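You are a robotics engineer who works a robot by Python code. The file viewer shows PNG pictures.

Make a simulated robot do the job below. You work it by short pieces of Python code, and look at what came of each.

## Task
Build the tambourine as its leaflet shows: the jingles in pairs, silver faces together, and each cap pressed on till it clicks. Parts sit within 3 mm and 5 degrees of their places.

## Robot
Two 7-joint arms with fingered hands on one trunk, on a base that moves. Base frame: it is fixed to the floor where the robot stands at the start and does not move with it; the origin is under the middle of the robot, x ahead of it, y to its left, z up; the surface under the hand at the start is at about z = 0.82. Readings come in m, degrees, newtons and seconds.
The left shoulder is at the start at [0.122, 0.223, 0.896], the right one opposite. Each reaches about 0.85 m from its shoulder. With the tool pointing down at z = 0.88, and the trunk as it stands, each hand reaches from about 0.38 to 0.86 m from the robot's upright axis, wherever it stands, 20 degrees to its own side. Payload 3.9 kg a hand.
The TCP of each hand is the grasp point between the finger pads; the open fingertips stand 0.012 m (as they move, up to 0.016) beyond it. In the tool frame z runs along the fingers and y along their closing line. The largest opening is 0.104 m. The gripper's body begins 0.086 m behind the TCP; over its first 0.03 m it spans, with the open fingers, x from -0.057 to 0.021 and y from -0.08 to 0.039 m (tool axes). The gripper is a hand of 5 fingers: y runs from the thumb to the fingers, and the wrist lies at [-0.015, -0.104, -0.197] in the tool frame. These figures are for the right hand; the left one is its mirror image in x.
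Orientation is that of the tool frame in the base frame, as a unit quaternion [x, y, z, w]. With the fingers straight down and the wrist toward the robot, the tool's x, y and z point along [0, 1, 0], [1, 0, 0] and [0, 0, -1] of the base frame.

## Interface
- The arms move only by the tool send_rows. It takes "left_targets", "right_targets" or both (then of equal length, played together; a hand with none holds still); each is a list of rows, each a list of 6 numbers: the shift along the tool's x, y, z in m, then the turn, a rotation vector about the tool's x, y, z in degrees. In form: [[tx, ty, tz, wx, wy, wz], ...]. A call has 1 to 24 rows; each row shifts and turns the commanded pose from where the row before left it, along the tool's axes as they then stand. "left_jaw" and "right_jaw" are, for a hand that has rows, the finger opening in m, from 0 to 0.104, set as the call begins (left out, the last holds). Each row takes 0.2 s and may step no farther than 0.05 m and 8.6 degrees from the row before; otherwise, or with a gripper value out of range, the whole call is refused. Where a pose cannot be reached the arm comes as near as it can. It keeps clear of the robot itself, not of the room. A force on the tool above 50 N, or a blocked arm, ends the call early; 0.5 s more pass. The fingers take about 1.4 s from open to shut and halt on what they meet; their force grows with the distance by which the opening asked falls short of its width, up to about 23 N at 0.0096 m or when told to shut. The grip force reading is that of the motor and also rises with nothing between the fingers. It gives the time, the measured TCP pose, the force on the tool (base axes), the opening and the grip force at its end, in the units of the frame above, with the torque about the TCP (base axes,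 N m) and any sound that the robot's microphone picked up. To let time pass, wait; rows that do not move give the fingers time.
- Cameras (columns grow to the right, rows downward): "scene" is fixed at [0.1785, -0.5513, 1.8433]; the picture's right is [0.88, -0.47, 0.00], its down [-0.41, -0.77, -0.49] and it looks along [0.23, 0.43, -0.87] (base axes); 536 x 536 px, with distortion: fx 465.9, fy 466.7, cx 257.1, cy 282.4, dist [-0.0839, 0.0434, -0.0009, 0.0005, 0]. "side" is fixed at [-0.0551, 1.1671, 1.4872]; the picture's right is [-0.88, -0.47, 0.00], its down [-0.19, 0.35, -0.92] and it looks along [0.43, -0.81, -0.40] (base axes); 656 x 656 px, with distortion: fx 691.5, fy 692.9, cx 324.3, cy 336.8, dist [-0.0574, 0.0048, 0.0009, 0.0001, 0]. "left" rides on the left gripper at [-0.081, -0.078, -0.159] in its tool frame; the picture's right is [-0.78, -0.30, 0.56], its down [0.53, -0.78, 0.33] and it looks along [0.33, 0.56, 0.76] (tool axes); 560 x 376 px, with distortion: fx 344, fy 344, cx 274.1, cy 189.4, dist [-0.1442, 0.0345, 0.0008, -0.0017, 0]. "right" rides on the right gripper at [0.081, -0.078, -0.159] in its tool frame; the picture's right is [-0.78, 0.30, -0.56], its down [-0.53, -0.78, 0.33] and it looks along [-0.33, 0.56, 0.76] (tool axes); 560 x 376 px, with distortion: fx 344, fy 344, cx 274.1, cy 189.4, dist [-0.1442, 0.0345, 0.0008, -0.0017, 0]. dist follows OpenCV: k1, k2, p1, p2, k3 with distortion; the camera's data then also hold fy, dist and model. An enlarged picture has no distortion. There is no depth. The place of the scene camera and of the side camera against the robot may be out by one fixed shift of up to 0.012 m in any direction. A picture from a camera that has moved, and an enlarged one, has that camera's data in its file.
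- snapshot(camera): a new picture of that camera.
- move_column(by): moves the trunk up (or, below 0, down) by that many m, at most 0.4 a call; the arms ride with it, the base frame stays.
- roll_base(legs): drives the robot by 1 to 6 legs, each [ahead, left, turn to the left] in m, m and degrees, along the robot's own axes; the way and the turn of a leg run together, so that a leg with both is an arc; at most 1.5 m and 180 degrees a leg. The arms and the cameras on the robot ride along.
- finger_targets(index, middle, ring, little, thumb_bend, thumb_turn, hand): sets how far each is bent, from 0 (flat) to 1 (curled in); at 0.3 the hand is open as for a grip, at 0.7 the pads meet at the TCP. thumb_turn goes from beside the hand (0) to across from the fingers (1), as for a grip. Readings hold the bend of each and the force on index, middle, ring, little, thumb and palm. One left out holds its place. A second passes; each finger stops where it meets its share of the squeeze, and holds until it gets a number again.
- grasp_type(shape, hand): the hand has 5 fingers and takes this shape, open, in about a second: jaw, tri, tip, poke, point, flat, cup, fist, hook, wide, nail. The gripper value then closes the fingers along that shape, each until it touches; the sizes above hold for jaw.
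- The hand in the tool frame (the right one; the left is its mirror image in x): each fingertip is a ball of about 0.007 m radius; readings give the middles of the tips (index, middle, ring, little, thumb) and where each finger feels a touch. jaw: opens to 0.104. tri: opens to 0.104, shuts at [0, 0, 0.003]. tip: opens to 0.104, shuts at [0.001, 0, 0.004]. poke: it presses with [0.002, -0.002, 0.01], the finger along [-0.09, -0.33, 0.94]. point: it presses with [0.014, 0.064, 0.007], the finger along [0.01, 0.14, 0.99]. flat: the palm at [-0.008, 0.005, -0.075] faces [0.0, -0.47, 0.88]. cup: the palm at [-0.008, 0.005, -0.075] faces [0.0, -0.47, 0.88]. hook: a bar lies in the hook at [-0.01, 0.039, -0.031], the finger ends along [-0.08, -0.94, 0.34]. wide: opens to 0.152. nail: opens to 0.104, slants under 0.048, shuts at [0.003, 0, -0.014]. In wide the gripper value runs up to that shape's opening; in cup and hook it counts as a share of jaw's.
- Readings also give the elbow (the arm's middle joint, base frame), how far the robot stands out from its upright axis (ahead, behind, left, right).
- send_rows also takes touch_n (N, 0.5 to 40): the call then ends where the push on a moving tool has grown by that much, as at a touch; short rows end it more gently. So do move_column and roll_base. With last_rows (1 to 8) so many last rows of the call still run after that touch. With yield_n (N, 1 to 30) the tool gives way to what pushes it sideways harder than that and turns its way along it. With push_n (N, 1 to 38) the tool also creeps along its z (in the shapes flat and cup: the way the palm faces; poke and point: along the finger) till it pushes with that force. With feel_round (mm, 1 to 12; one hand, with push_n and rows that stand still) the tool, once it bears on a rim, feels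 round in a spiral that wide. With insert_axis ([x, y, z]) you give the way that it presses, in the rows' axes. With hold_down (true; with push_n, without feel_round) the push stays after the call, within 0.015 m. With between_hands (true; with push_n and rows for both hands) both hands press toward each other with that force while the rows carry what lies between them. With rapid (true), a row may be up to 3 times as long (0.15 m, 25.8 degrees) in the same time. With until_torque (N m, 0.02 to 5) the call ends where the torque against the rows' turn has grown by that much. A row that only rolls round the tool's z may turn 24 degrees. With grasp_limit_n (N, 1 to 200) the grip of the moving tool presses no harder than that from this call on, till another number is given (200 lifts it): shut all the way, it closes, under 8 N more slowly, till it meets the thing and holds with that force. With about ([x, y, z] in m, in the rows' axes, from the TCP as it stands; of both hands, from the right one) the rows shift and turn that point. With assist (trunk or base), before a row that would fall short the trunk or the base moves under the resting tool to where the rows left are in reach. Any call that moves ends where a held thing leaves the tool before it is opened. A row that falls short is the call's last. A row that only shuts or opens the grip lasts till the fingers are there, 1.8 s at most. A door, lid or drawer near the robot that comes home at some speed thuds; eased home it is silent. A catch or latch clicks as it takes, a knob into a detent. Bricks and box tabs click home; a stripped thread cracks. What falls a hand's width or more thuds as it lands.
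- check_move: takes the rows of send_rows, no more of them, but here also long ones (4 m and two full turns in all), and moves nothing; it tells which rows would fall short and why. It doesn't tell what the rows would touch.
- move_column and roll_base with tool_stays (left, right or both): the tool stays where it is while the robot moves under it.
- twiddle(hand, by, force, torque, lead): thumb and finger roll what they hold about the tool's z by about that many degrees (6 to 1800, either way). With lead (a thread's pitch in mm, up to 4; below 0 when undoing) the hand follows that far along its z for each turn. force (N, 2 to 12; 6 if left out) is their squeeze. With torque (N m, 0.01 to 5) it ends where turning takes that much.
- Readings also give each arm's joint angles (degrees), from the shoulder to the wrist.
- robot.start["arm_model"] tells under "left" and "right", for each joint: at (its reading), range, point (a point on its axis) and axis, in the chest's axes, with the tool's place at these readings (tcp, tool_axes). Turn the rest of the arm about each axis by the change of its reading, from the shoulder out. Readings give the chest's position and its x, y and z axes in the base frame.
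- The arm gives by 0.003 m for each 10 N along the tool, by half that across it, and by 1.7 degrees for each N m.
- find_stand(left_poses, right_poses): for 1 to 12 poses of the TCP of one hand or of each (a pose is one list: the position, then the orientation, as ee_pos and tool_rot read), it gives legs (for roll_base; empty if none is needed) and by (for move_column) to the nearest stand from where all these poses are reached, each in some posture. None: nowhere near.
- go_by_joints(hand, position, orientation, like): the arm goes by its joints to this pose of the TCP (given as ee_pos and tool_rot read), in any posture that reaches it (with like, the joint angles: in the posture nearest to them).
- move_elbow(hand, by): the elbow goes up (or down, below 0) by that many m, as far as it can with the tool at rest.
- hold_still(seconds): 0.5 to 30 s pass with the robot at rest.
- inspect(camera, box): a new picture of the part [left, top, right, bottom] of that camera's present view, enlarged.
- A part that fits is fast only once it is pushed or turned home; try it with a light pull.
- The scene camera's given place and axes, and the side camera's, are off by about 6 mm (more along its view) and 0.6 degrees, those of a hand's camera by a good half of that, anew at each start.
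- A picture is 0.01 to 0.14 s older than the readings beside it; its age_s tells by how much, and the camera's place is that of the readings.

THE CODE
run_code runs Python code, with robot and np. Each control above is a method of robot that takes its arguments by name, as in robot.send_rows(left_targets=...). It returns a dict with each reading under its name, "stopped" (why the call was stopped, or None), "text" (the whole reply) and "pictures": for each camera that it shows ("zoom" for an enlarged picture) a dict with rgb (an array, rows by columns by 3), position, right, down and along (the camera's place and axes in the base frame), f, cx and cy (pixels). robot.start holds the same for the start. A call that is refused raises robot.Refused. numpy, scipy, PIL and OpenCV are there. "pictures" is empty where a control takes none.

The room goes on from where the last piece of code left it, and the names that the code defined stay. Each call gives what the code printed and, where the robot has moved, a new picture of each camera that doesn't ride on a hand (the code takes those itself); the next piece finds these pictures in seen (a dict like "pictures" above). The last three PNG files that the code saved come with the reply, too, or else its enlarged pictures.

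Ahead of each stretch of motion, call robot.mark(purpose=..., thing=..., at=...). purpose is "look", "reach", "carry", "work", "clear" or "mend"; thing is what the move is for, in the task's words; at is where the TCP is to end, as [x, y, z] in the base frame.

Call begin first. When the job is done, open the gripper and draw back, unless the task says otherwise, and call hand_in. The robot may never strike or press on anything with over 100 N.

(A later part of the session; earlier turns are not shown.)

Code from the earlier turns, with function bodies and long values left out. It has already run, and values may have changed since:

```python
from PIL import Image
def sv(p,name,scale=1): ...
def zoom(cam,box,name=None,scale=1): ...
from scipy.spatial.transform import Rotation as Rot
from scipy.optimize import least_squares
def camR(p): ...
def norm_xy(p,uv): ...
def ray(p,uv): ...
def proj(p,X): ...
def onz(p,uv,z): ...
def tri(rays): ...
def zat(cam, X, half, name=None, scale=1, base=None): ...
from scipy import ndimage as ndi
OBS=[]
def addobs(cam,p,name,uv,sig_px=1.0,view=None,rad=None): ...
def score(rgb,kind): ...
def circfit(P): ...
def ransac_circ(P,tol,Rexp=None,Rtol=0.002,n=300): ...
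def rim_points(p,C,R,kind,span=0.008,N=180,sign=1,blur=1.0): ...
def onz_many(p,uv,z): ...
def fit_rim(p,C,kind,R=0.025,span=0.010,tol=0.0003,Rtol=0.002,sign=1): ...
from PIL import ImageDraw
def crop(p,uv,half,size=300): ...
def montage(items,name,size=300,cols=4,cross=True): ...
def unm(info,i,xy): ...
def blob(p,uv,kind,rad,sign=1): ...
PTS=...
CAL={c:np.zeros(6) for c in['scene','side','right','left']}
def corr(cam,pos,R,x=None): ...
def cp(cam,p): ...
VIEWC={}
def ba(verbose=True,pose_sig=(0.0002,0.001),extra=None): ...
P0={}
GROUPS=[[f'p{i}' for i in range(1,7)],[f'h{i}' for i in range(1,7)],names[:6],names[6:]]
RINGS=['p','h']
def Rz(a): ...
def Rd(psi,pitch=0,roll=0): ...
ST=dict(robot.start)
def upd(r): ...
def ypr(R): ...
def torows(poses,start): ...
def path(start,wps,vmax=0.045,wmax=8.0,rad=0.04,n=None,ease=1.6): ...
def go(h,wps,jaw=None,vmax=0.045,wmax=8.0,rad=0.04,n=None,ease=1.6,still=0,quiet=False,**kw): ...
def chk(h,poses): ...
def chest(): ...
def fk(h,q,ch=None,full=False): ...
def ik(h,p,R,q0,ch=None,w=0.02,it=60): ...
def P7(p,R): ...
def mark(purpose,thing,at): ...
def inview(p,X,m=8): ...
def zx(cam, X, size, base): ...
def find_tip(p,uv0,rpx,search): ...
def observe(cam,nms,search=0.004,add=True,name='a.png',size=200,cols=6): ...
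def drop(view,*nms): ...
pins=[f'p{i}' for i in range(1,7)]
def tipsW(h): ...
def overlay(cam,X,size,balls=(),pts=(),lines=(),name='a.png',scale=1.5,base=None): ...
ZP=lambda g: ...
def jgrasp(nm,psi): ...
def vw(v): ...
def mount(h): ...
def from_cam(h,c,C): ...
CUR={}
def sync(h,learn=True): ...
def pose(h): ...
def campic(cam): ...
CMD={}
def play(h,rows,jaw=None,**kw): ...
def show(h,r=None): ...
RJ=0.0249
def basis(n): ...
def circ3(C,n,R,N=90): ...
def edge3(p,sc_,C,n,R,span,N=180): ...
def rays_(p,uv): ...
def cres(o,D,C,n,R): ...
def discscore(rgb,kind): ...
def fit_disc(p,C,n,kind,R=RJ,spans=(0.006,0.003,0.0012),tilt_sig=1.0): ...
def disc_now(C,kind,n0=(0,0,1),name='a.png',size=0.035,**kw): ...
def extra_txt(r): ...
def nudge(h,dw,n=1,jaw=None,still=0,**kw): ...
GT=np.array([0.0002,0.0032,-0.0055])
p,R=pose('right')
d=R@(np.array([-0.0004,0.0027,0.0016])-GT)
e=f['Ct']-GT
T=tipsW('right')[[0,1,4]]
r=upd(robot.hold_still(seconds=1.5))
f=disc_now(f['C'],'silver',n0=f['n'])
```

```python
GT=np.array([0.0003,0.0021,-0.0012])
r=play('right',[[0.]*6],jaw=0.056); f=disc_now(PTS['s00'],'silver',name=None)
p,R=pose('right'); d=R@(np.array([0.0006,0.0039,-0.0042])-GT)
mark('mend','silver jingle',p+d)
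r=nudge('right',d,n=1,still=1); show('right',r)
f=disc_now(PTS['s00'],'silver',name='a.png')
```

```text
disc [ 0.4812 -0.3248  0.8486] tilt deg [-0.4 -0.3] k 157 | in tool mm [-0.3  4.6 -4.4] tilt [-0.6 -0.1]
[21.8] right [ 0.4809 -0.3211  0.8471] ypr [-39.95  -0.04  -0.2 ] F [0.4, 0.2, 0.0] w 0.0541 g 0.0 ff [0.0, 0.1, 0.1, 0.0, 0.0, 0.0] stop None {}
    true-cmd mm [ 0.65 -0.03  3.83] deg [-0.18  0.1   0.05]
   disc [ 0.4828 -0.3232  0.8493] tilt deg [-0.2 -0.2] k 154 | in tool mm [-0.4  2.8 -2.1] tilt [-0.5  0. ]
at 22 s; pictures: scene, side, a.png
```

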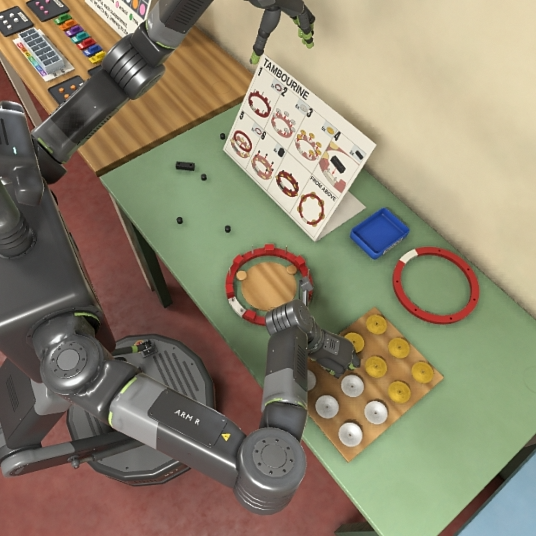

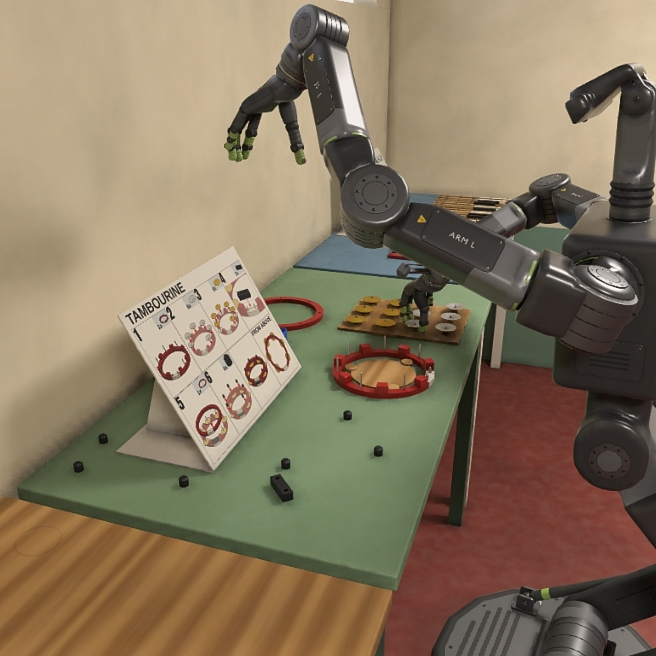

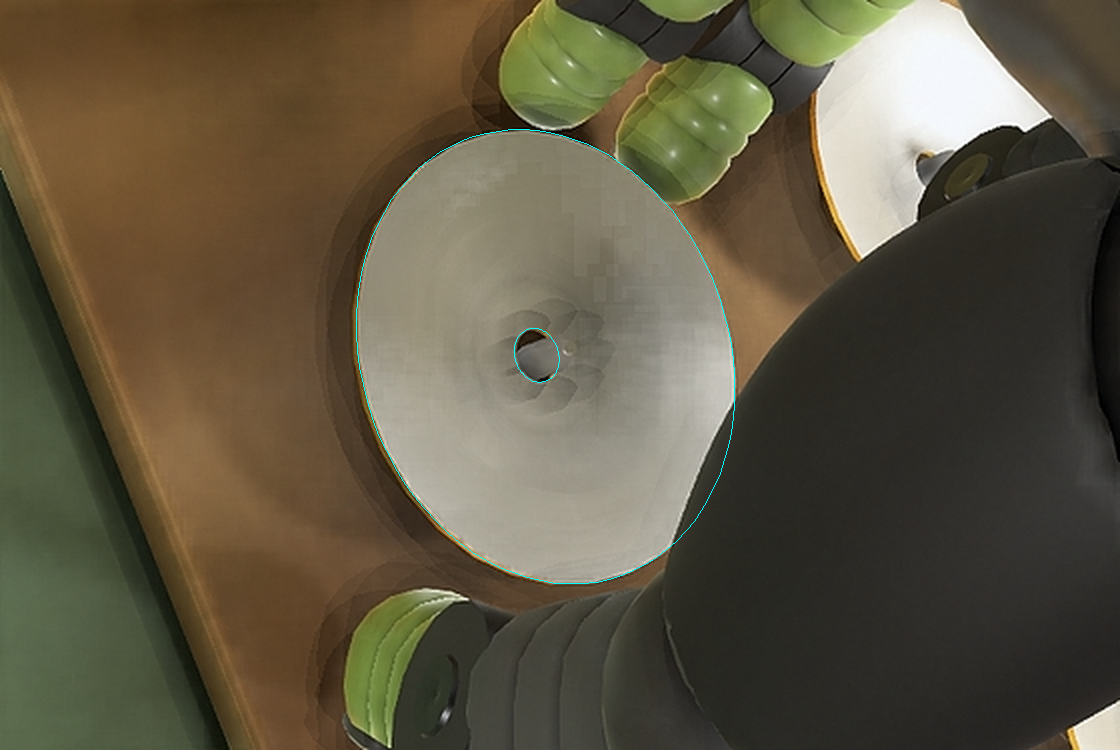

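```python
r=play('right',[[0.]*6],jaw=0.0445,grasp_limit_n=2); show('right',r); print(ST['right_fingertips'])
f=disc_now(f['C'],'silver',name=None)
r=play('right',[[0.]*6]*3); show('right',r); print(ST['right_fingertips'])
f=disc_now(f['C'],'silver',n0=f['n'])
```

```text
[22.7] right [ 0.4806 -0.3211  0.8469] ypr [-39.97  -0.02  -0.2 ] F [-0.3, -0.1, 0.0] w 0.0441 g 1.6 ff [0.2, 0.5, 0.1, 0.0, 1.1, 0.0] stop None {'right_touch': [None, [-0.0069, 0.0248, 0.0017], None, None, [0.0, -0.0223, 0.0011]]}
    true-cmd mm [ 0.37 -0.    3.61] deg [-0.17  0.11  0.03]
[[0.0081, 0.0293, 0.0038], [-0.0085, 0.0308, 0.0042], [-0.0249, -0.0073, -0.0583], [-0.0378, -0.0076, -0.0638], [-0.0004, -0.03, 0.0025]]
   disc [ 0.4829 -0.3241  0.8474] tilt deg [0.8 0.9] k 141 | in tool mm [-0.8  3.6 -0.5] tilt [1.  0.1]
[23.5] right [ 0.4808 -0.3211  0.8469] ypr [-39.96  -0.03  -0.2 ] F [-0.1, 0.1, 0.5] w 0.0431 g 0.3 ff [0.4, 0.3, 0.0, 0.1, 0.8, 0.0] stop None {'right_touch': [[0.007, 0.0238, 0.0002], None, None, None, [-0.0002, -0.0239, -0.0002]]}
    true-cmd mm [ 0.5  -0.01  3.62] deg [-0.17  0.11  0.04]
[[0.0072, 0.0282, 0.004], [-0.0083, 0.0302, 0.0041], [-0.0246, -0.0074, -0.0573], [-0.036, -0.008, -0.0625], [-0.0004, -0.03, 0.0025]]
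   disc [ 0.4832 -0.324   0.8484] tilt deg [1.7 3.3] k 131 | in tool mm [-0.6  3.7 -1.5] tilt [ 3.4 -0.7]
at 24 s; pictures: scene, side, a.png
```

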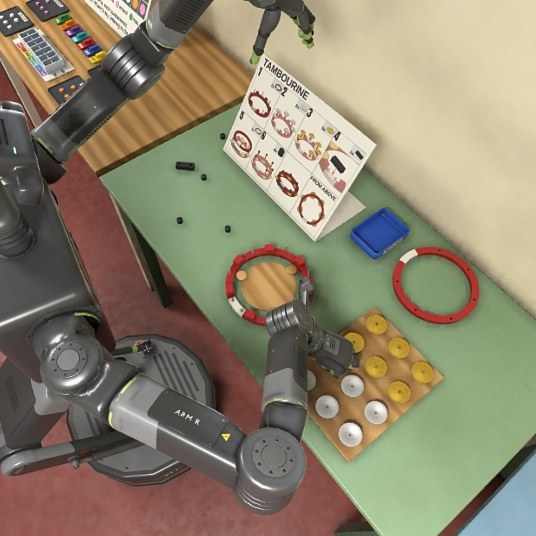

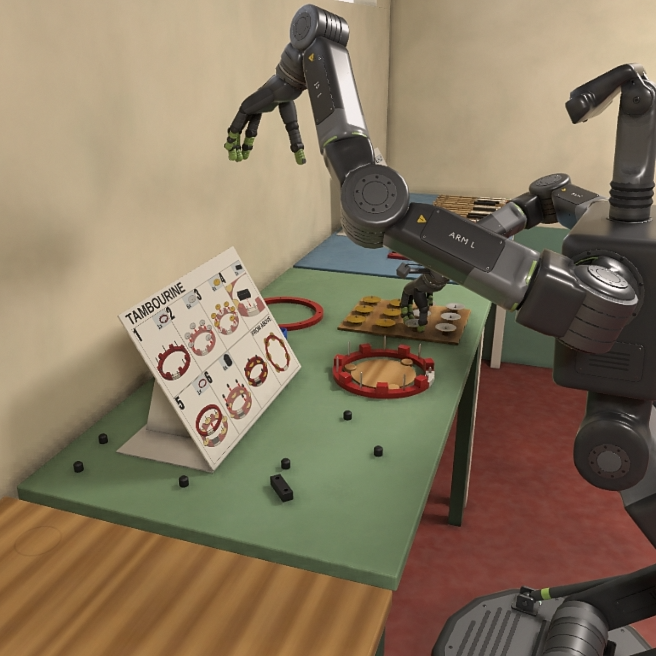

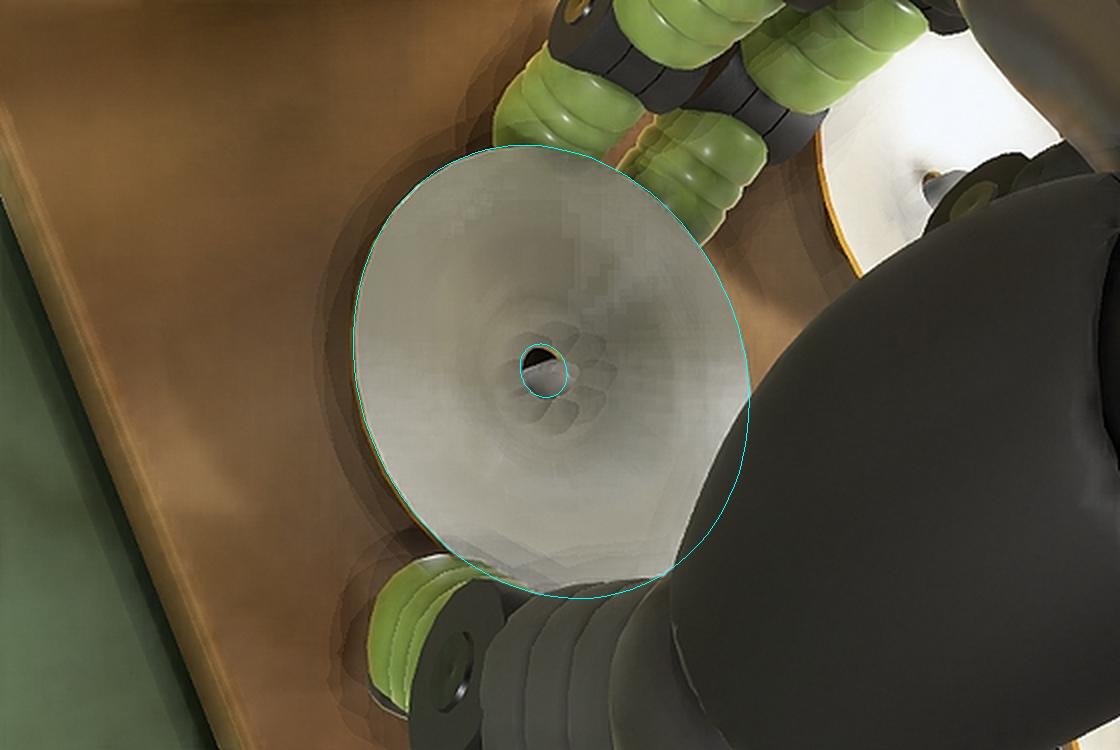

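```python
DH=0.0042; RH=0.003
def fit_disc(p,C,n,kind,R=None,spans=(0.005,0.002,0.0008),tilt_sig=1.0,hole=True):
    R=R or RJ; sc_=discscore(p['rgb'],kind); o=np.array(p['position']); n=np.array(n,float)/np.linalg.norm(n); n0=n[:2]/n[2]; x=np.r_[C,n0]
    nn=lambda x:np.r_[x[3:],1]/np.linalg.norm(np.r_[x[3:],1]); s=-DH if kind=='silver' else DH; Dh=np.zeros((0,3))
    rs=lambda x:np.r_[cres(o,D,x[:3],nn(x),R),cres(o,Dh,x[:3]+s*nn(x),nn(x),RH),(x[3:]-n0)/tilt_sig*0.0001]
    for k,sp in enumerate(spans):
        uv=edge3(p,sc_,x[:3],nn(x),R,sp,gmin=0.25); D=rays_(p,uv)
        if hole and k>0:
            uh=edge3(p,-sc_,x[:3]+s*nn(x),nn(x),RH,min(sp,0.0012),N=60,gmin=0.35); Dh=rays_(p,uh) if len(uh) else np.zeros((0,3))
        for fs in(0.001,0.0003,0.0001,0.00005)[(k>1):]:
            x=least_squares(rs,x,loss='cauchy',f_scale=fs,x_scale=[.001]*3+[.03]*2).x
    e=cres(o,D,x[:3],nn(x),R); m=np.abs(e)<0.00015; eh=cres(o,Dh,x[:3]+s*nn(x),nn(x),RH)
    return dict(C=x[:3],n=nn(x),H=x[:3]+s*nn(x),k=(int(m.sum()),int((np.abs(eh)<0.00015).sum())),rms=e[m].std(),uv=uv[m])
def edge3(p,sc_,C,n,R,span,N=180,gmin=0):
    a,b,n=basis(np.array(n,float)); H,W=sc_.shape; out=[]; gs=[]; rr=np.linspace(R-span,R+span,161)[:,None]
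    for t in np.linspace(0,2*np.pi,N,endpoint=False):
        uv=proj(p,C+rr*(a*np.cos(t)+b*np.sin(t))); ok=(uv[:,0]>1)&(uv[:,0]<W-2)&(uv[:,1]>1)&(uv[:,1]<H-2)
        if ok.sum()<60: continue
        uv=uv[ok]; v=ndi.map_coordinates(sc_,[uv[:,1],uv[:,0]],order=1); step=np.linalg.norm(uv[1]-uv[0])
        g=-ndi.gaussian_filter1d(v,max(0.6/step,1),order=1)/step; i=g.argmax()
        if 2<i<len(g)-3: out.append(uv[i]); gs.append(g[i])
    if not out: return np.zeros((0,2))
    gs=np.array(gs); return np.array(out)[gs>gmin*np.percentile(gs,90)]
def disc_now(C,kind,n0=(0,0,1),name='a.png',size=0.03,**kw):
    p=zx('right',C,size,campic('right')); pc=cp('right',p); f=fit_disc(pc,np.array(C),n0,kind,**kw); tp_,tR=pose('right')
    f['Ct']=(f['C']-tp_)@tR; f['nt']=f['n']@tR; f['Ht']=(f['H']-tp_)@tR; f['p']=p; f['pc']=pc
    print('   disc',f['C'],'k',f['k'],'rms',round(f['rms']*1000,3),'| in tool mm',(f['Ct']*1000).round(1),'tilt',np.degrees(f['nt'][:2]).round(1),'hole',(f['Ht']*1000).round(1))
    if name:
        im=Image.fromarray(p['rgb']).resize((1120,750),Image.LANCZOS); d=ImageDraw.Draw(im)
        for l in (circ3(f['C'],f['n'],RJ),circ3(f['H'],f['n'],RH)): d.line([tuple(v) for v in proj(pc,l)*2+0.5],fill=(0,255,255))
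        for u,v in f['uv']*2+0.5: d.ellipse([u-1,v-1,u+1,v+1],fill=(255,0,0))
        im.save(name)
    return f
def held(f,kind,**kw):
    p,R=pose('right'); return disc_now(p+R@f['Ct'],kind,n0=R@f['nt'],**kw)
f=held(f,'silver',name=None)
mark('carry','silver jingle',PTS['p2']+[0,0,0.02])
r=nudge('right',[0,0,0.005],n=2); show('right',r); print(ST['right_fingertips'])
f=held(f,'silver')
```

```text
disc [ 0.4827 -0.3226  0.8505] k (115, 12) rms 0.056 | in tool mm [ 0.1  2.5 -3.6] tilt [2.8 0.4] hole [-0.1  2.4  0.6]
[24.3] right [ 0.4802 -0.323   0.8518] ypr [-40.     0.04  -0.18] F [0.0, 0.1, -0.4] w 0.0429 g 0.1 ff [0.1, 0.0, 0.0, 0.0, 0.4, 0.0] stop None {'right_touch': [None, None, None, None, [-0.0001, -0.0231, -0.0002]]}
    true-cmd mm [-0.07 -1.94  3.49] deg [-0.11  0.14  0.  ]
[[0.0072, 0.0282, 0.004], [-0.0093, 0.0294, 0.0034], [-0.0246, -0.0074, -0.0573], [-0.036, -0.008, -0.0625], [-0.0004, -0.03, 0.0025]]
   disc [ 0.4825 -0.3253  0.8556] k (127, 2) rms 0.056 | in tool mm [-0.2  3.2 -3.8] tilt [-1.4 -1.5] hole [-0.1  3.3  0.4]
at 24 s; pictures: scene, side, a.png
```

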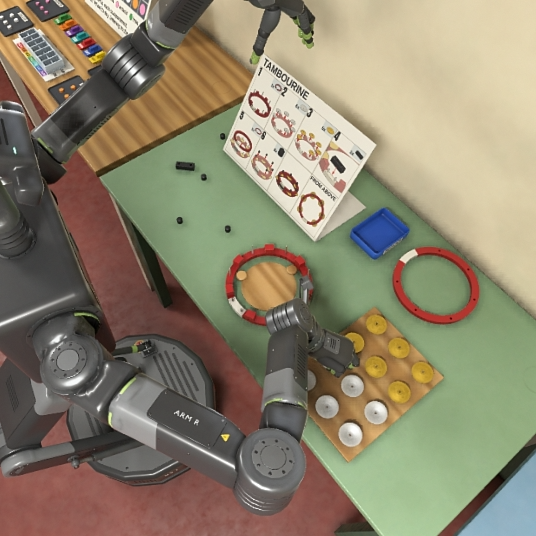

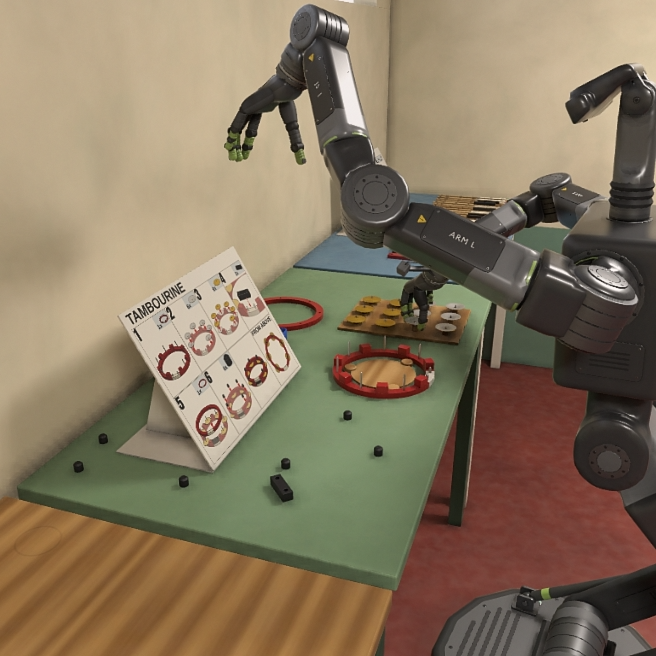

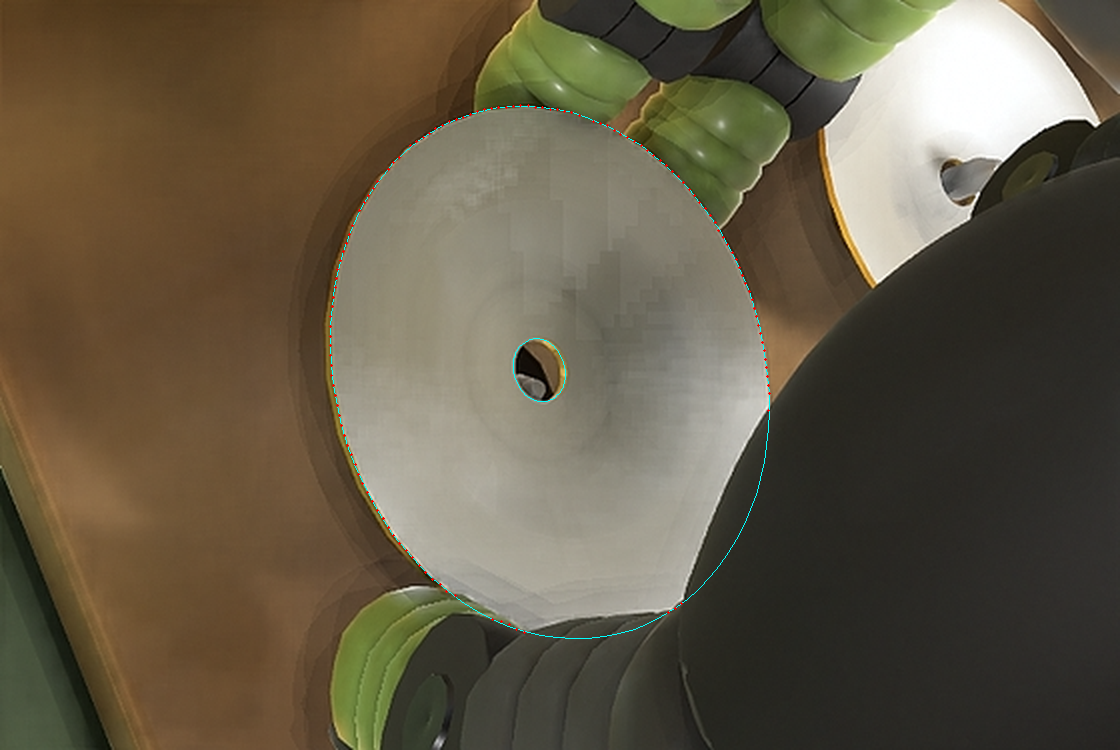

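```python
r=upd(robot.hold_still(seconds=2.0)); sync('right'); show('right',r); print(ST['right_fingertips'],r.get('right_mean force'))
f=held(f,'silver')
```

```text
[26.3] right [ 0.4802 -0.323   0.8517] ypr [-39.98   0.04  -0.2 ] F [0.3, -0.2, -0.7] w 0.0429 g 0.6 ff [0.2, 0.1, 0.0, 0.1, 0.3, 0.0] stop None {'right_touch': [None, None, None, None, [-0.0009, -0.0231, 0.0001]]}
    true-cmd mm [-0.09 -1.9   3.43] deg [-0.13  0.16  0.02]
[[0.0072, 0.0282, 0.004], [-0.0093, 0.0294, 0.0034], [-0.0246, -0.0074, -0.0573], [-0.036, -0.008, -0.0625], [-0.0004, -0.03, 0.0025]] [-0.14, 0.13, -0.06]
   disc [ 0.4823 -0.3251  0.8563] k (119, 8) rms 0.059 | in tool mm [-0.3  3.  -4.6] tilt [ 0.4 -1.4] hole [-0.3  3.1 -0.4]
at 26 s; pictures: scene, side, a.png
```

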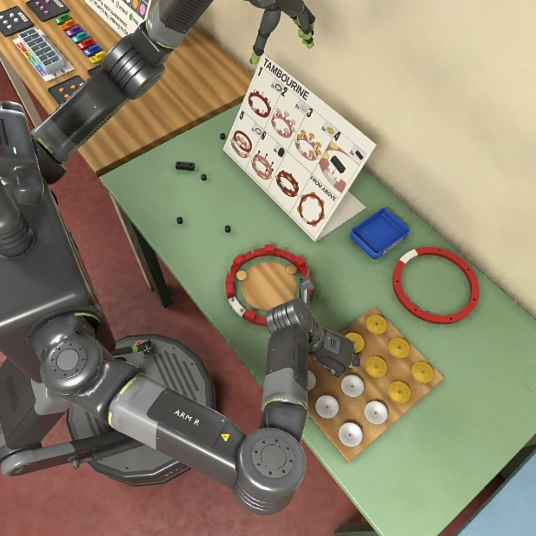

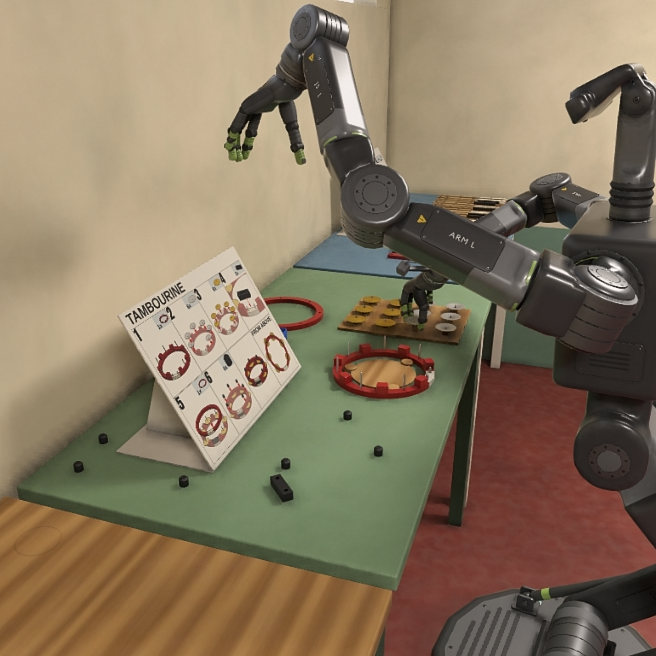

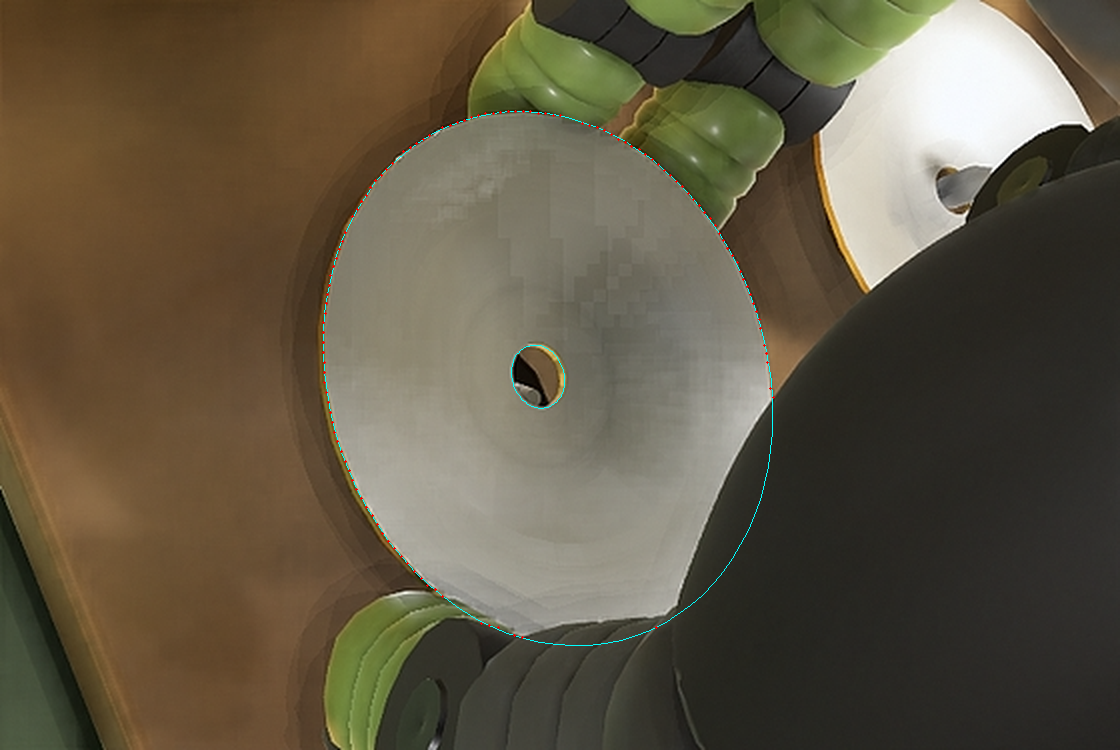

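```python
FIX={}   # correction (world) of the measured tool pose from the last sighting
def est(h):
    p,R=pose(h); p2=np.array(ST[h+'_ee_pos'],float); R2=Rot.from_quat(ST[h+'_tool_rot'])
    return (p+p2)/2, Rot.from_matrix([R,R2.as_matrix()]).mean().as_matrix()
def go(h,wps,jaw=None,vmax=0.045,wmax=8.0,rad=0.04,n=None,ease=1.6,still=0,quiet=False,start=None,**kw):
    # plan in the world from the best estimate of the true pose; send as rows from the commanded pose
    p0=est(h)[0] if start is None else np.array(start); off=CMD[h][0]-p0
    ps_=path((p0,CMD[h][1]),wps,vmax,wmax,rad,n,ease)
    rows=torows([(p+off,R) for p,R in ps_],CMD[h])+[[0.]*6]*still
    r=play(h,rows,jaw=jaw,**kw)
    if not quiet: show(h,r); print('    rows',len(rows),'err mm',np.round((est(h)[0]-ps_[-1][0])*1000,1))
    return r
R=Rd(-50); p=est('right')[0]; tgt=PTS['p2']-R@f['Ht']+[0,0,0.047]
mark('carry','silver jingle',PTS['p2']-[0,0,0.025])
go('right',[(p+[0,0,0.055],None),(tgt,R)],vmax=0.03,wmax=5,rad=0.035,ease=2.5,still=1)
f=held(f,'silver',name='b.png'); sv(campic('right'),'c.png',2)
observe('right',pins+['s10','g00','g10','h1','h2'],search=0.004);
```

```text
[29.0] right [ 0.4922 -0.1676  0.917 ] ypr [-49.82  -0.01  -0.12] F [0.2, -0.2, -0.1] w 0.0429 g 0.4 ff [0.2, 0.2, 0.1, 0.0, 0.2, 0.0] stop None {}
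    true-cmd mm [-1.62 -0.3   3.64] deg [-0.08  0.08  0.18]
    rows 11 err mm [-1.7  1.4  0.1]
   disc [ 0.4942 -0.1709  0.9208] k (103, 10) rms 0.061 | in tool mm [-0.6  3.7 -3.8] tilt [-1.5 -2.5] hole [-0.5  3.9  0.4]
right7 p2:[-0.36  0.59] p3:[-0.49  0.37] g00:[-0.29 -0.05] h2:[-0.46  0.18]
at 29 s; pictures: scene, side, b.png, c.png, a.png
```

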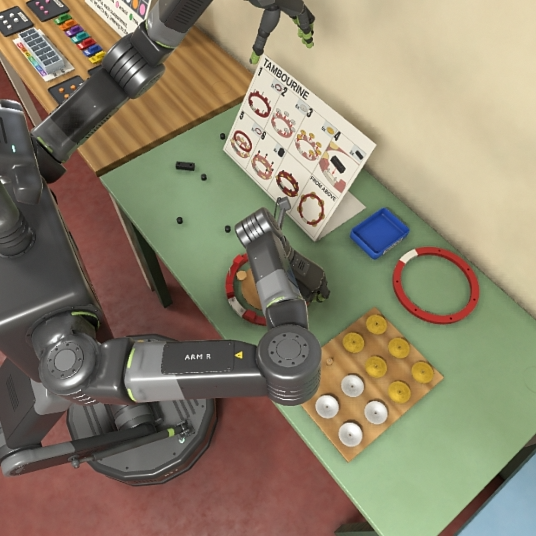

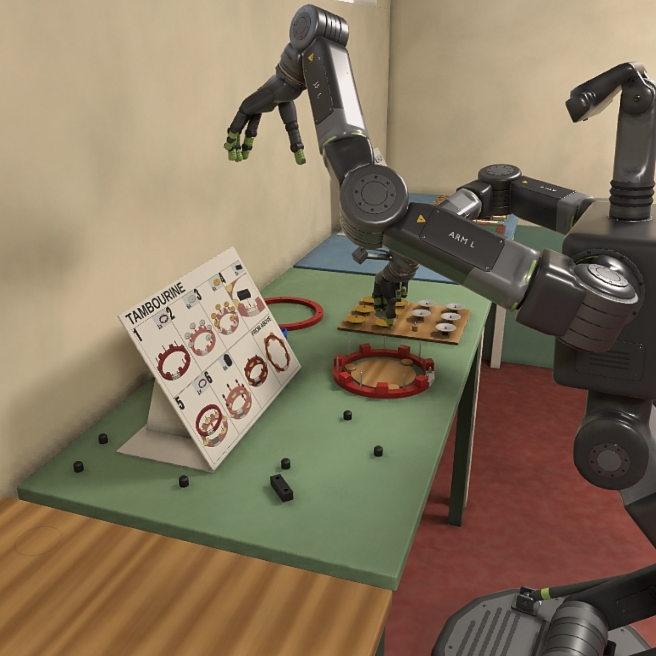

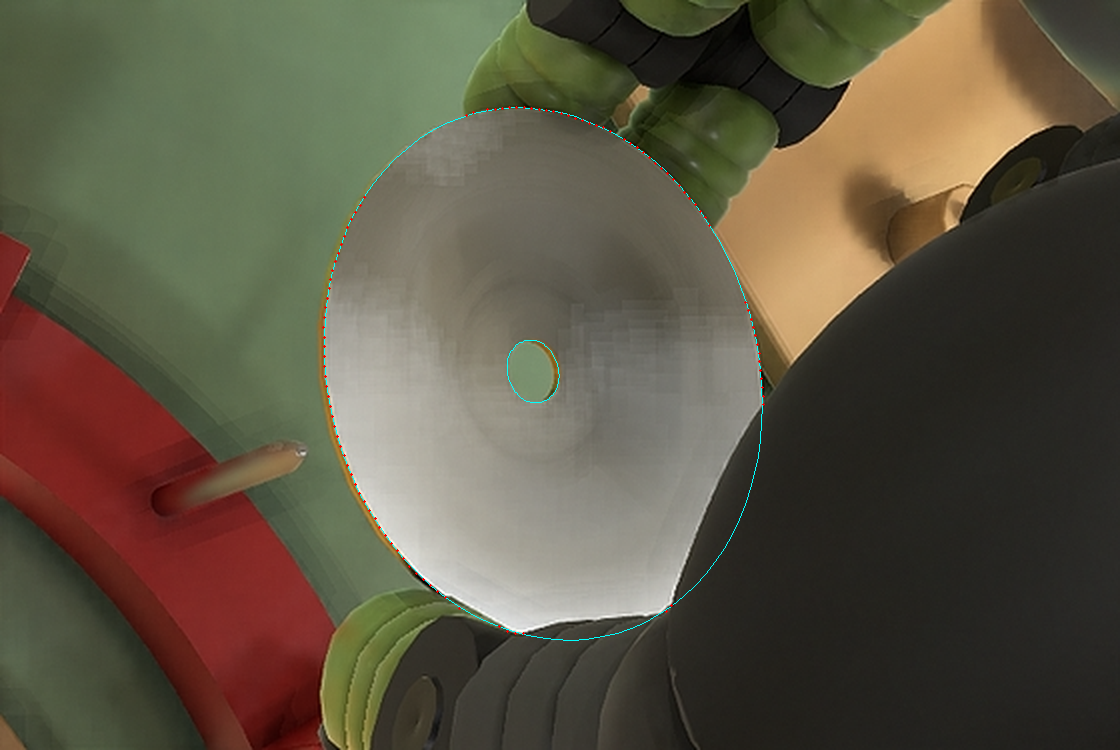

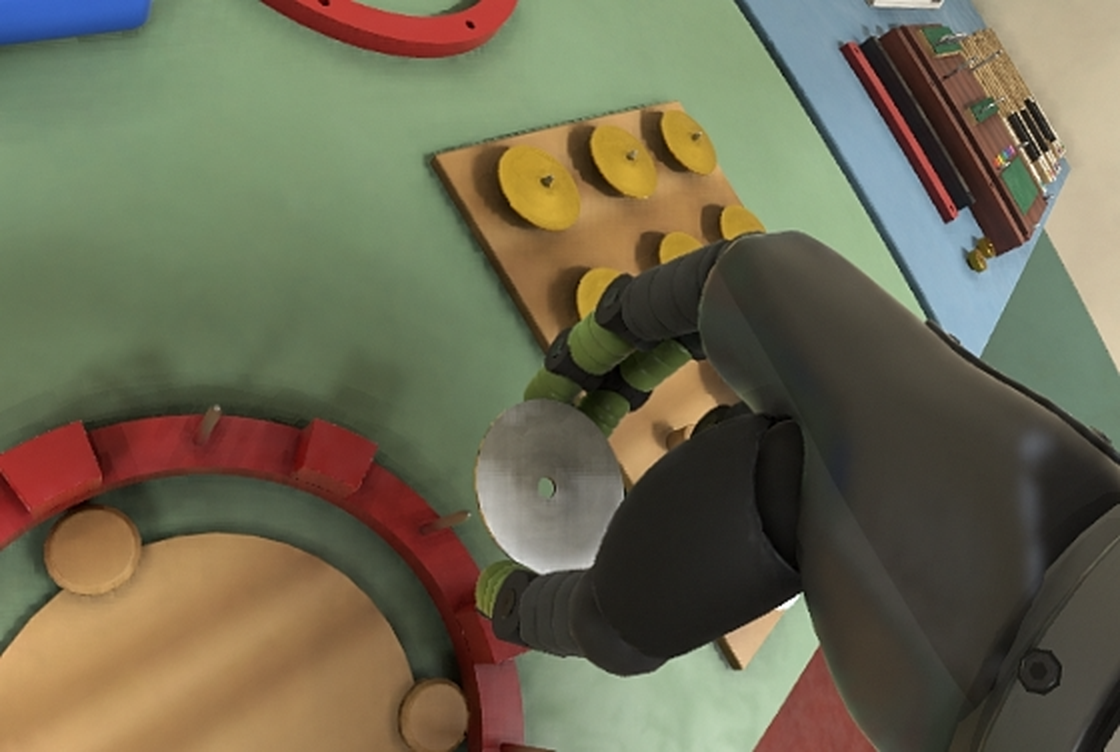

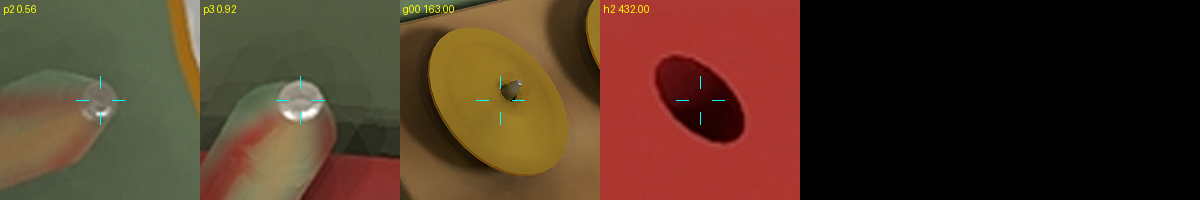

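```python
import inspect as _i
tm,Cm=mount('right'); old=CAL['right'].copy()
CPRI={'right':(Cm.T@(Cm@old[:3]+np.array([0,-0.002,0.0023])),np.array([0.0007]*3))}
def ba(verbose=True,pose_sig=(0.0006,0.002),extra=None,freeze=()):
    cams=['scene','side','right','left']; pn=sorted({o['name'] for o in OBS}); views=sorted({o['view'] for o in OBS if o['cam'] in('right','left')})
    x0=np.r_[np.concatenate([CAL[c] for c in cams]),np.concatenate([PTS[n] for n in pn]),np.concatenate([VIEWC.get(v,np.zeros(6)) for v in views]),0.025]
    ip={n:24+3*i for i,n in enumerate(pn)}; iv={v:24+3*len(pn)+6*i for i,v in enumerate(views)}
    ci=np.array([cams.index(o['cam']) for o in OBS]); pi=np.array([ip[o['name']] for o in OBS]); vi=np.array([views.index(o['view']) if o['view'] in iv else -1 for o in OBS])
    POS=np.array([o['pos'] for o in OBS]); RR=np.array([o['R'] for o in OBS]); N=np.array([o['n'] for o in OBS])
    SG=np.array([o['sig']*(4 if o['name'][0]=='g' else 1) for o in OBS]); rad=np.array([o['rad'] if (o['rad'] and o['name'][0]=='s') else 0 for o in OBS])
    for n in pn: P0.setdefault(n,PTS[n].copy())
    PP=np.concatenate([P0[n] for n in pn]); C0={c:CAL[c].copy() for c in cams}
    def res(x,full=False):
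        C=x[:24].reshape(4,6)[ci]; V=np.r_[x[24+3*len(pn):-1].reshape(-1,6),np.zeros((1,6))][vi]; C=C+V
        pos=POS+np.einsum('nij,nj->ni',RR,C[:,:3]); R=RR@Rot.from_rotvec(C[:,3:]).as_matrix()
        X=x[pi[:,None]+np.arange(3)]; c=np.einsum('nji,nj->ni',R,X-pos); e=(c[:,:2]/c[:,2:]-N)
        if full: return e*c[:,2:]
        r=[(e/SG[:,None]).ravel()]
        m=rad>0; r.append((rad[m]*(pos[m,2]-X[m,2])-x[-1])/0.0001); r.append([(x[-1]-0.025)/0.0002])
        for k,cn in enumerate(cams):
            s=(0.008,0.008) if k<2 else (0.003,0.004)
            r.append(x[6*k:6*k+3]/s[0]); r.append(x[6*k+3:6*k+6]/s[1])
            if cn in CPRI: r.append((x[6*k:6*k+3]-CPRI[cn][0])/CPRI[cn][1])
            if cn in freeze: r.append((x[6*k:6*k+6]-C0[cn])/1e-5)
        Vv=x[24+3*len(pn):-1].reshape(-1,6); r.append((Vv[:,:3]/pose_sig[0]).ravel()); r.append((Vv[:,3:]/pose_sig[1]).ravel())
        g=lambda n:x[ip[n]:ip[n]+3]; r.append((x[24:24+3*len(pn)]-PP)/0.03)
        for grp in GROUPS:
            z=np.array([g(n)[2] for n in grp if n in ip])
            if len(z)>1: r.append((z-z.mean())/0.0001)
        for pre in RINGS:
            ks=[i for i in range(1,7) if f'{pre}{i}' in ip]
            if len(ks)>2:
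                w=np.array([g(f'{pre}{i}')[0]+1j*g(f'{pre}{i}')[1] for i in ks]); u=np.exp(1j*2*np.pi/7*np.array(ks))
                a=np.linalg.lstsq(np.c_[np.ones(len(ks)),u],w,rcond=None)[0]; e2=w-a[0]-a[1]*u; r.append(np.r_[e2.real,e2.imag]/0.0001); r.append([(abs(a[1])-0.1)/0.0002])
        if extra: r.append(extra(g))
        return np.concatenate(r)
    s=least_squares(res,x0,loss='soft_l1',f_scale=2.0,x_scale=0.001,max_nfev=40); x=s.x
    for k,c in enumerate(cams): CAL[c]=x[6*k:6*k+6].copy()
    for n in pn: PTS[n]=x[ip[n]:ip[n]+3].copy()
    for v in views: VIEWC[v]=x[iv[v]:iv[v]+6].copy()
    if verbose:
        cov=np.linalg.inv(s.jac.T@s.jac); sd_=np.sqrt(np.diag(cov)); e=res(x,True)*1000
        for k,c in enumerate(cams): print(c,np.round(CAL[c][:3]*1000,1),np.round(np.degrees(CAL[c][3:]),2),'+-',np.round(sd_[6*k:6*k+3]*1000,1),np.degrees(sd_[6*k+3:6*k+6]).round(2),'rms mm',np.round(np.sqrt((e[ci==k]**2).mean()),2) if (ci==k).any() else None)
        print('R',x[-1],'cost',s.cost,len(OBS))
        if verbose>1:
            for n in pn: print(n,PTS[n],np.round(sd_[ip[n]:ip[n]+3]*1000,1))
        for o,ee in zip(OBS,e):
            if np.linalg.norm(ee)>0.9: print(' out',o['view'],o['name'],np.round(ee,1))
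VIEWC.pop('right3',None)
ba(2); print({k:np.r_[v[:3]*1000,np.degrees(v[3:])].round(2) for k,v in VIEWC.items()})
dT=Cm@(CAL['right'][:3]-old[:3])+np.cross(Cm@(CAL['right'][3:]-old[3:]),-tm); print('shift of in-tool values',dT*1000)
f=held(f,'silver',name=None)
```

```text
scene [ -7.6   9.7 -12.1] [-0.16 -0.01 -0.23] +- [2.2 2.1 1.5] [0.1  0.12 0.12] rms mm 0.09
side [13.5 -2.1 -1.8] [ 0.05 -0.2   0.02] +- [3.9 1.5 2.8] [0.05 0.14 0.11] rms mm 0.29
right [-2.2  4.3  0.6] [-0.05  0.01 -0.11] +- [0.6 0.7 0.6] [0.11 0.09 0.12] rms mm 0.08
left [ 0. -0. -0.] [ 0. -0.  0.] +- [3. 3. 3.] [0.23 0.23 0.23] rms mm None
R 0.024947520669884225 cost 17.434465527468603 83
d1 [ 0.3626 -0.1113  0.8441] [ 6.3 18.3  9.3]
d2 [ 0.3565 -0.0758  0.8441] [ 6.2 17.8  9.3]
g00 [ 0.6283 -0.298   0.8379] [0.9 0.9 1. ]
g01 [ 0.6408 -0.3719  0.8379] [1. 1. 1.]
g02 [ 0.653  -0.4455  0.8379] [1.1 1.2 1. ]
g10 [ 0.5543 -0.3103  0.8379] [0.9 0.8 1. ]
g11 [ 0.5667 -0.3843  0.8379] [0.9 0.9 1. ]
g12 [ 0.579  -0.4576  0.8379] [1.2 1.2 1. ]
h1 [ 0.7467 -0.2231  0.8307] [0.9 1.  1.1]
h2 [ 0.7393 -0.3096  0.8307] [0.9 1.  1.1]
h3 [ 0.8024 -0.3692  0.8306] [1.  1.1 1.1]
h4 [ 0.8883 -0.3571  0.8307] [1.1 1.2 1.1]
h5 [ 0.9324 -0.2824  0.8307] [1.1 1.3 1.1]
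h6 [ 0.9015 -0.2013  0.8307] [1.  1.3 1.1]
p1 [ 0.408  -0.1658  0.8674] [0.7 0.7 0.9]
p2 [ 0.4947 -0.1708  0.8674] [0.7 0.6 0.9]
p3 [ 0.5527 -0.1061  0.8674] [0.8 0.7 0.9]
p4 [ 0.5383 -0.0204  0.8675] [0.9 0.7 0.9]
p5 [0.4623 0.0217 0.8675] [1.  0.7 0.9]
p6 [ 0.382  -0.0114  0.8675] [0.9 0.7 0.9]
s00 [ 0.4801 -0.3229  0.8452] [0.7 0.7 0.9]
s01 [ 0.4925 -0.3968  0.8452] [0.8 0.7 0.9]
s02 [ 0.5049 -0.4707  0.8452] [0.9 0.8 0.9]
s10 [ 0.4061 -0.3354  0.8452] [0.7 0.7 0.9]
s11 [ 0.4185 -0.4094  0.8452] [0.8 0.8 0.9]
s12 [ 0.4309 -0.4832  0.8452] [0.9 0.8 0.9]
{'right0': array([-0.14, -0.3 , -0.1 ,  0.07,  0.01,  0.  ]), 'right1': array([-0.09, -0.42,  0.06,  0.05, -0.01,  0.03]), 'right2': array([-0.41,  0.16,  0.53, -0.06, -0.02,  0.01]), 'right6': array([ 0.38,  0.41, -0.54, -0.05,  0.01, -0.03]), 'right7': array([ 0.22, -0.25,  0.28, -0.02,  0.02, -0.03])}
shift of in-tool values [ 0.3042 -1.2879  2.2558]
   disc [ 0.4935 -0.1696  0.9187] k (104, 9) rms 0.062 | in tool mm [-0.2  2.3 -1.7] tilt [-1.6 -2.4] hole [-0.1  2.5  2.5]
at 29 s; pictures: 276_zoom.png
```

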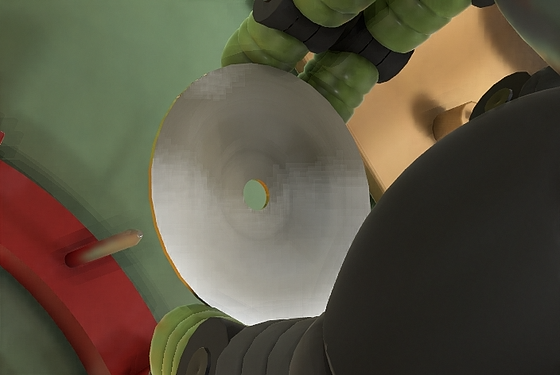

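```python
GT=np.array([0.0,0.0014,0.0])
def edge_col(p,L,C,n,R,span,N,outward=True,thr=0.10):
    a,b,n=basis(np.array(n,float)); H,W=L.shape[:2]; out=[]; rr=np.linspace(R-span,R+span,81)[:,None]
    if not outward: rr=rr[::-1]
    for t in np.linspace(0,2*np.pi,N,endpoint=False):
        uv=proj(p,C+rr*(a*np.cos(t)+b*np.sin(t)))
        if not((uv[:,0]>1)&(uv[:,0]<W-2)&(uv[:,1]>1)&(uv[:,1]<H-2)).all(): continue
        v=np.stack([ndi.map_coordinates(L[...,k],[uv[:,1],uv[:,0]],order=1) for k in range(3)],1)
        d=v-v[:12].mean(0); m=d.mean(1,keepdims=True); d=np.sqrt(((d-m)**2).sum(1)*4+m[:,0]**2*0.5)
        step=np.linalg.norm(uv[1]-uv[0]); hit=np.nonzero(d>thr)[0]
        if not len(hit) or hit[0]<14: continue
        i0=hit[0]; top=d[i0:i0+int(2.2/step)+1].max(); j=np.nonzero(d>max(top/2,0.04))[0]; j=j[j>=i0-int(1.5/step)]
        if len(j) and j[0]<76: out.append(uv[j[0]])
    return np.array(out).reshape(-1,2)
def fit_disc(p,C,n,kind,R=None,spans=(0.005,0.002),tilt_sig=1.0,hole=True):
    R=R or RJ; sc_=discscore(p['rgb'],kind); o=np.array(p['position']); n=np.array(n,float)/np.linalg.norm(n); n0=n[:2]/n[2]; x=np.r_[C,n0]
    nn=lambda x:np.r_[x[3:],1]/np.linalg.norm(np.r_[x[3:],1]); s=-DH if kind=='silver' else DH; Dh=np.zeros((0,3))
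    rs=lambda x:np.r_[cres(o,D,x[:3],nn(x),R),cres(o,Dh,x[:3]+s*nn(x),nn(x),RH),(x[3:]-n0)/tilt_sig*0.0001]
    L=np.log(ndi.gaussian_filter(p['rgb'].astype(float),(0.5,0.5,0))+25)
    for k,sp in enumerate(list(spans)+[0.0009,0.0009]):
        if k<len(spans): uv=edge3(p,sc_,x[:3],nn(x),R,sp,gmin=0.2)
        else:
            uv=edge_col(p,L,x[:3],nn(x),R,sp,180) if kind=='silver' else edge3(p,sc_,x[:3],nn(x),R,sp,gmin=0.15)
            if hole: uh=edge_col(p,L,x[:3]+s*nn(x),nn(x),RH,0.0011,60,False); Dh=rays_(p,uh) if len(uh) else np.zeros((0,3))
        D=rays_(p,uv)
        for fs in((0.001,0.0003,0.0001) if k<len(spans) else (0.0002,0.00007)):
            x=least_squares(rs,x,loss='cauchy',f_scale=fs,x_scale=[.001]*3+[.03]*2).x
    e=cres(o,D,x[:3],nn(x),R); m=np.abs(e)<0.00015; eh=cres(o,Dh,x[:3]+s*nn(x),nn(x),RH); mh=np.abs(eh)<0.0002
    return dict(C=x[:3],n=nn(x),H=x[:3]+s*nn(x),k=(int(m.sum()),int(mh.sum()),round(float(eh[mh].mean()*1000),2) if mh.any() else None),rms=e[m].std(),uv=np.r_[uv[m],uh[mh]] if hole and len(Dh) else uv[m])
RJ=0.02495
f=held(f,'silver',name='b.png')
def fix(h,view,sig=(0.0007,0.0015),quiet=False):
    ob=[o for o in OBS if o['view']==view]; c,C,_=CUR[h]; t,Cm=mount(h); pe,Re=est(h)
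    def rs(x):
        R=Rot.from_rotvec(x[3:]).as_matrix()@Re; p=pe+x[:3]; pos,Rc=corr(h,p+R@t,R@Cm); r=[x[:3]/sig[0],x[3:]/sig[1]]
        for o in ob:
            v=(PTS[o['name']]-pos)@Rc; r.append((v[:2]/v[2]-o['n'])*v[2]/(0.0004 if o['name'][0]=='g' else 0.00015))
        return np.concatenate(r)
    s=least_squares(rs,np.zeros(6),loss='soft_l1',x_scale=0.001); x=s.x
    if not quiet: print('   fix mm',(x[:3]*1000).round(1),'deg',np.degrees(x[3:]).round(2),'res',np.abs(s.fun[6:]).round(1))
    return pe+x[:3],Rot.from_rotvec(x[3:]).as_matrix()@Re
pf,Rf=fix('right','right7'); Hw=pf+Rf@f['Ht']; print('hole - pin',(Hw-PTS['p2'])*1000)
```

```text
disc [ 0.4936 -0.1704  0.9175] k (121, 60, 0.03) rms 0.061 | in tool mm [-0.7  3.  -0.6] tilt [-1.3 -2.8] hole [-0.7  3.2  3.6]
   fix mm [-0.  -0.5 -0.3] deg [ 0.03  0.06 -0.02] res [0.4 0.2 0.2 0.1 0.6 0.1 0.1 0.2]
hole - pin [-0.8726 -0.2481 45.8632]
at 29 s; pictures: b.png
```

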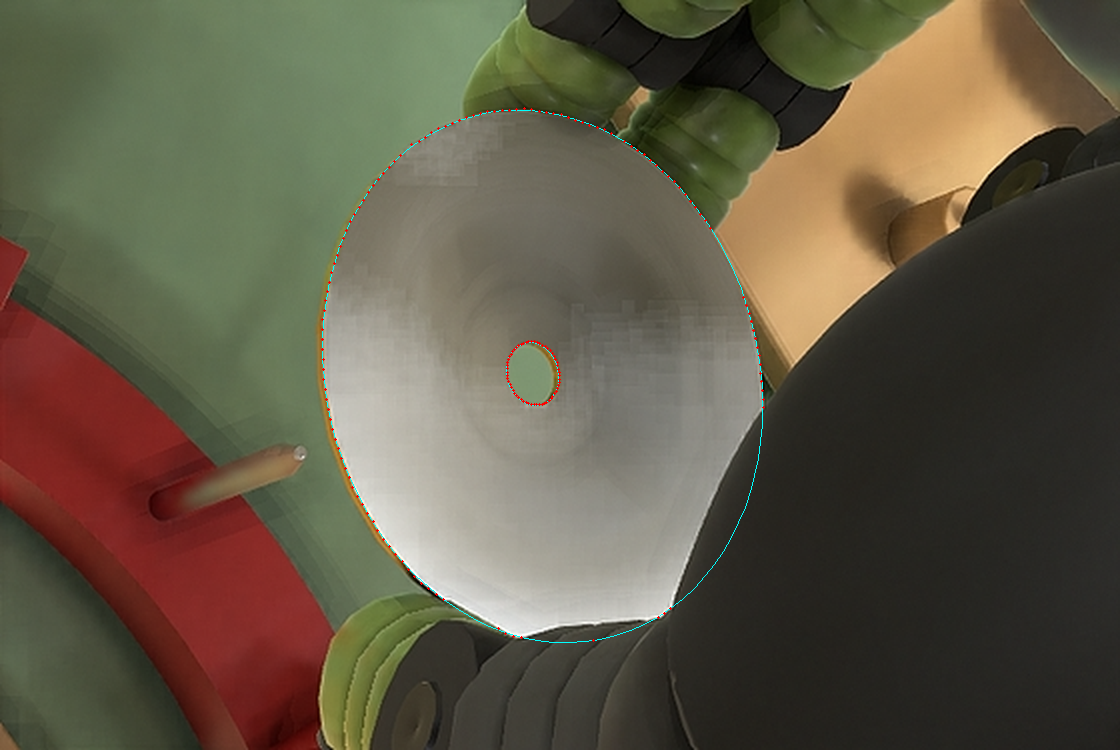

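```python
RJ=0.0249
f=held(f,'silver',name=None)
Hw=pf+Rf@f['Ht']; d=PTS['p2']+[0,0,0.004]-Hw
go('right',[(pf+d,None)],start=pf,vmax=0.015,ease=1.5,still=1)
f=held(f,'silver',name='b.png')
v,_=observe('right',['p3','g00','h1','h2'],search=0.003,name=None)
pf,Rf=fix('right',v); Hw=pf+Rf@f['Ht']; print('hole - pin',(Hw-PTS['p2'])*1000)
overlay('side',PTS['p2'],0.04,lines=[circ3(pf+Rf@f['Ct'],Rf@f['nt'],RJ)],pts=[PTS['p2']],name='c.png');
```

```text
disc [ 0.4936 -0.1701  0.918 ] k (122, 58, 0.03) rms 0.065 | in tool mm [-0.5  2.8 -1. ] tilt [-1.3 -2.7] hole [-0.4  3.   3.2]
[30.3] right [ 0.496  -0.1673  0.8746] ypr [-49.71  -0.12  -0.15] F [-0.2, 0.2, 0.0] w 0.0429 g 0.4 ff [0.1, 0.1, 0.0, 0.1, 0.2, 0.1] stop None {}
    true-cmd mm [1.34 0.06 3.51] deg [-0.19  0.04  0.29]
    rows 6 err mm [1.1 0.1 0.3]
   disc [ 0.4975 -0.1699  0.8755] k (125, 58, 0.0) rms 0.064 | in tool mm [-0.5  2.8 -0.9] tilt [-1.5 -2.7] hole [-0.4  3.   3.3]
right8 p3:[2.09 0.67] g00:[2.54 0.25]
   fix mm [-0.3  0.1 -0.4] deg [ 0.02  0.02 -0.01] res [0.  0.  0.1 0.5]
hole - pin [0.8244 0.1509 3.7836]
at 30 s; pictures: scene, side, b.png, c.png
```

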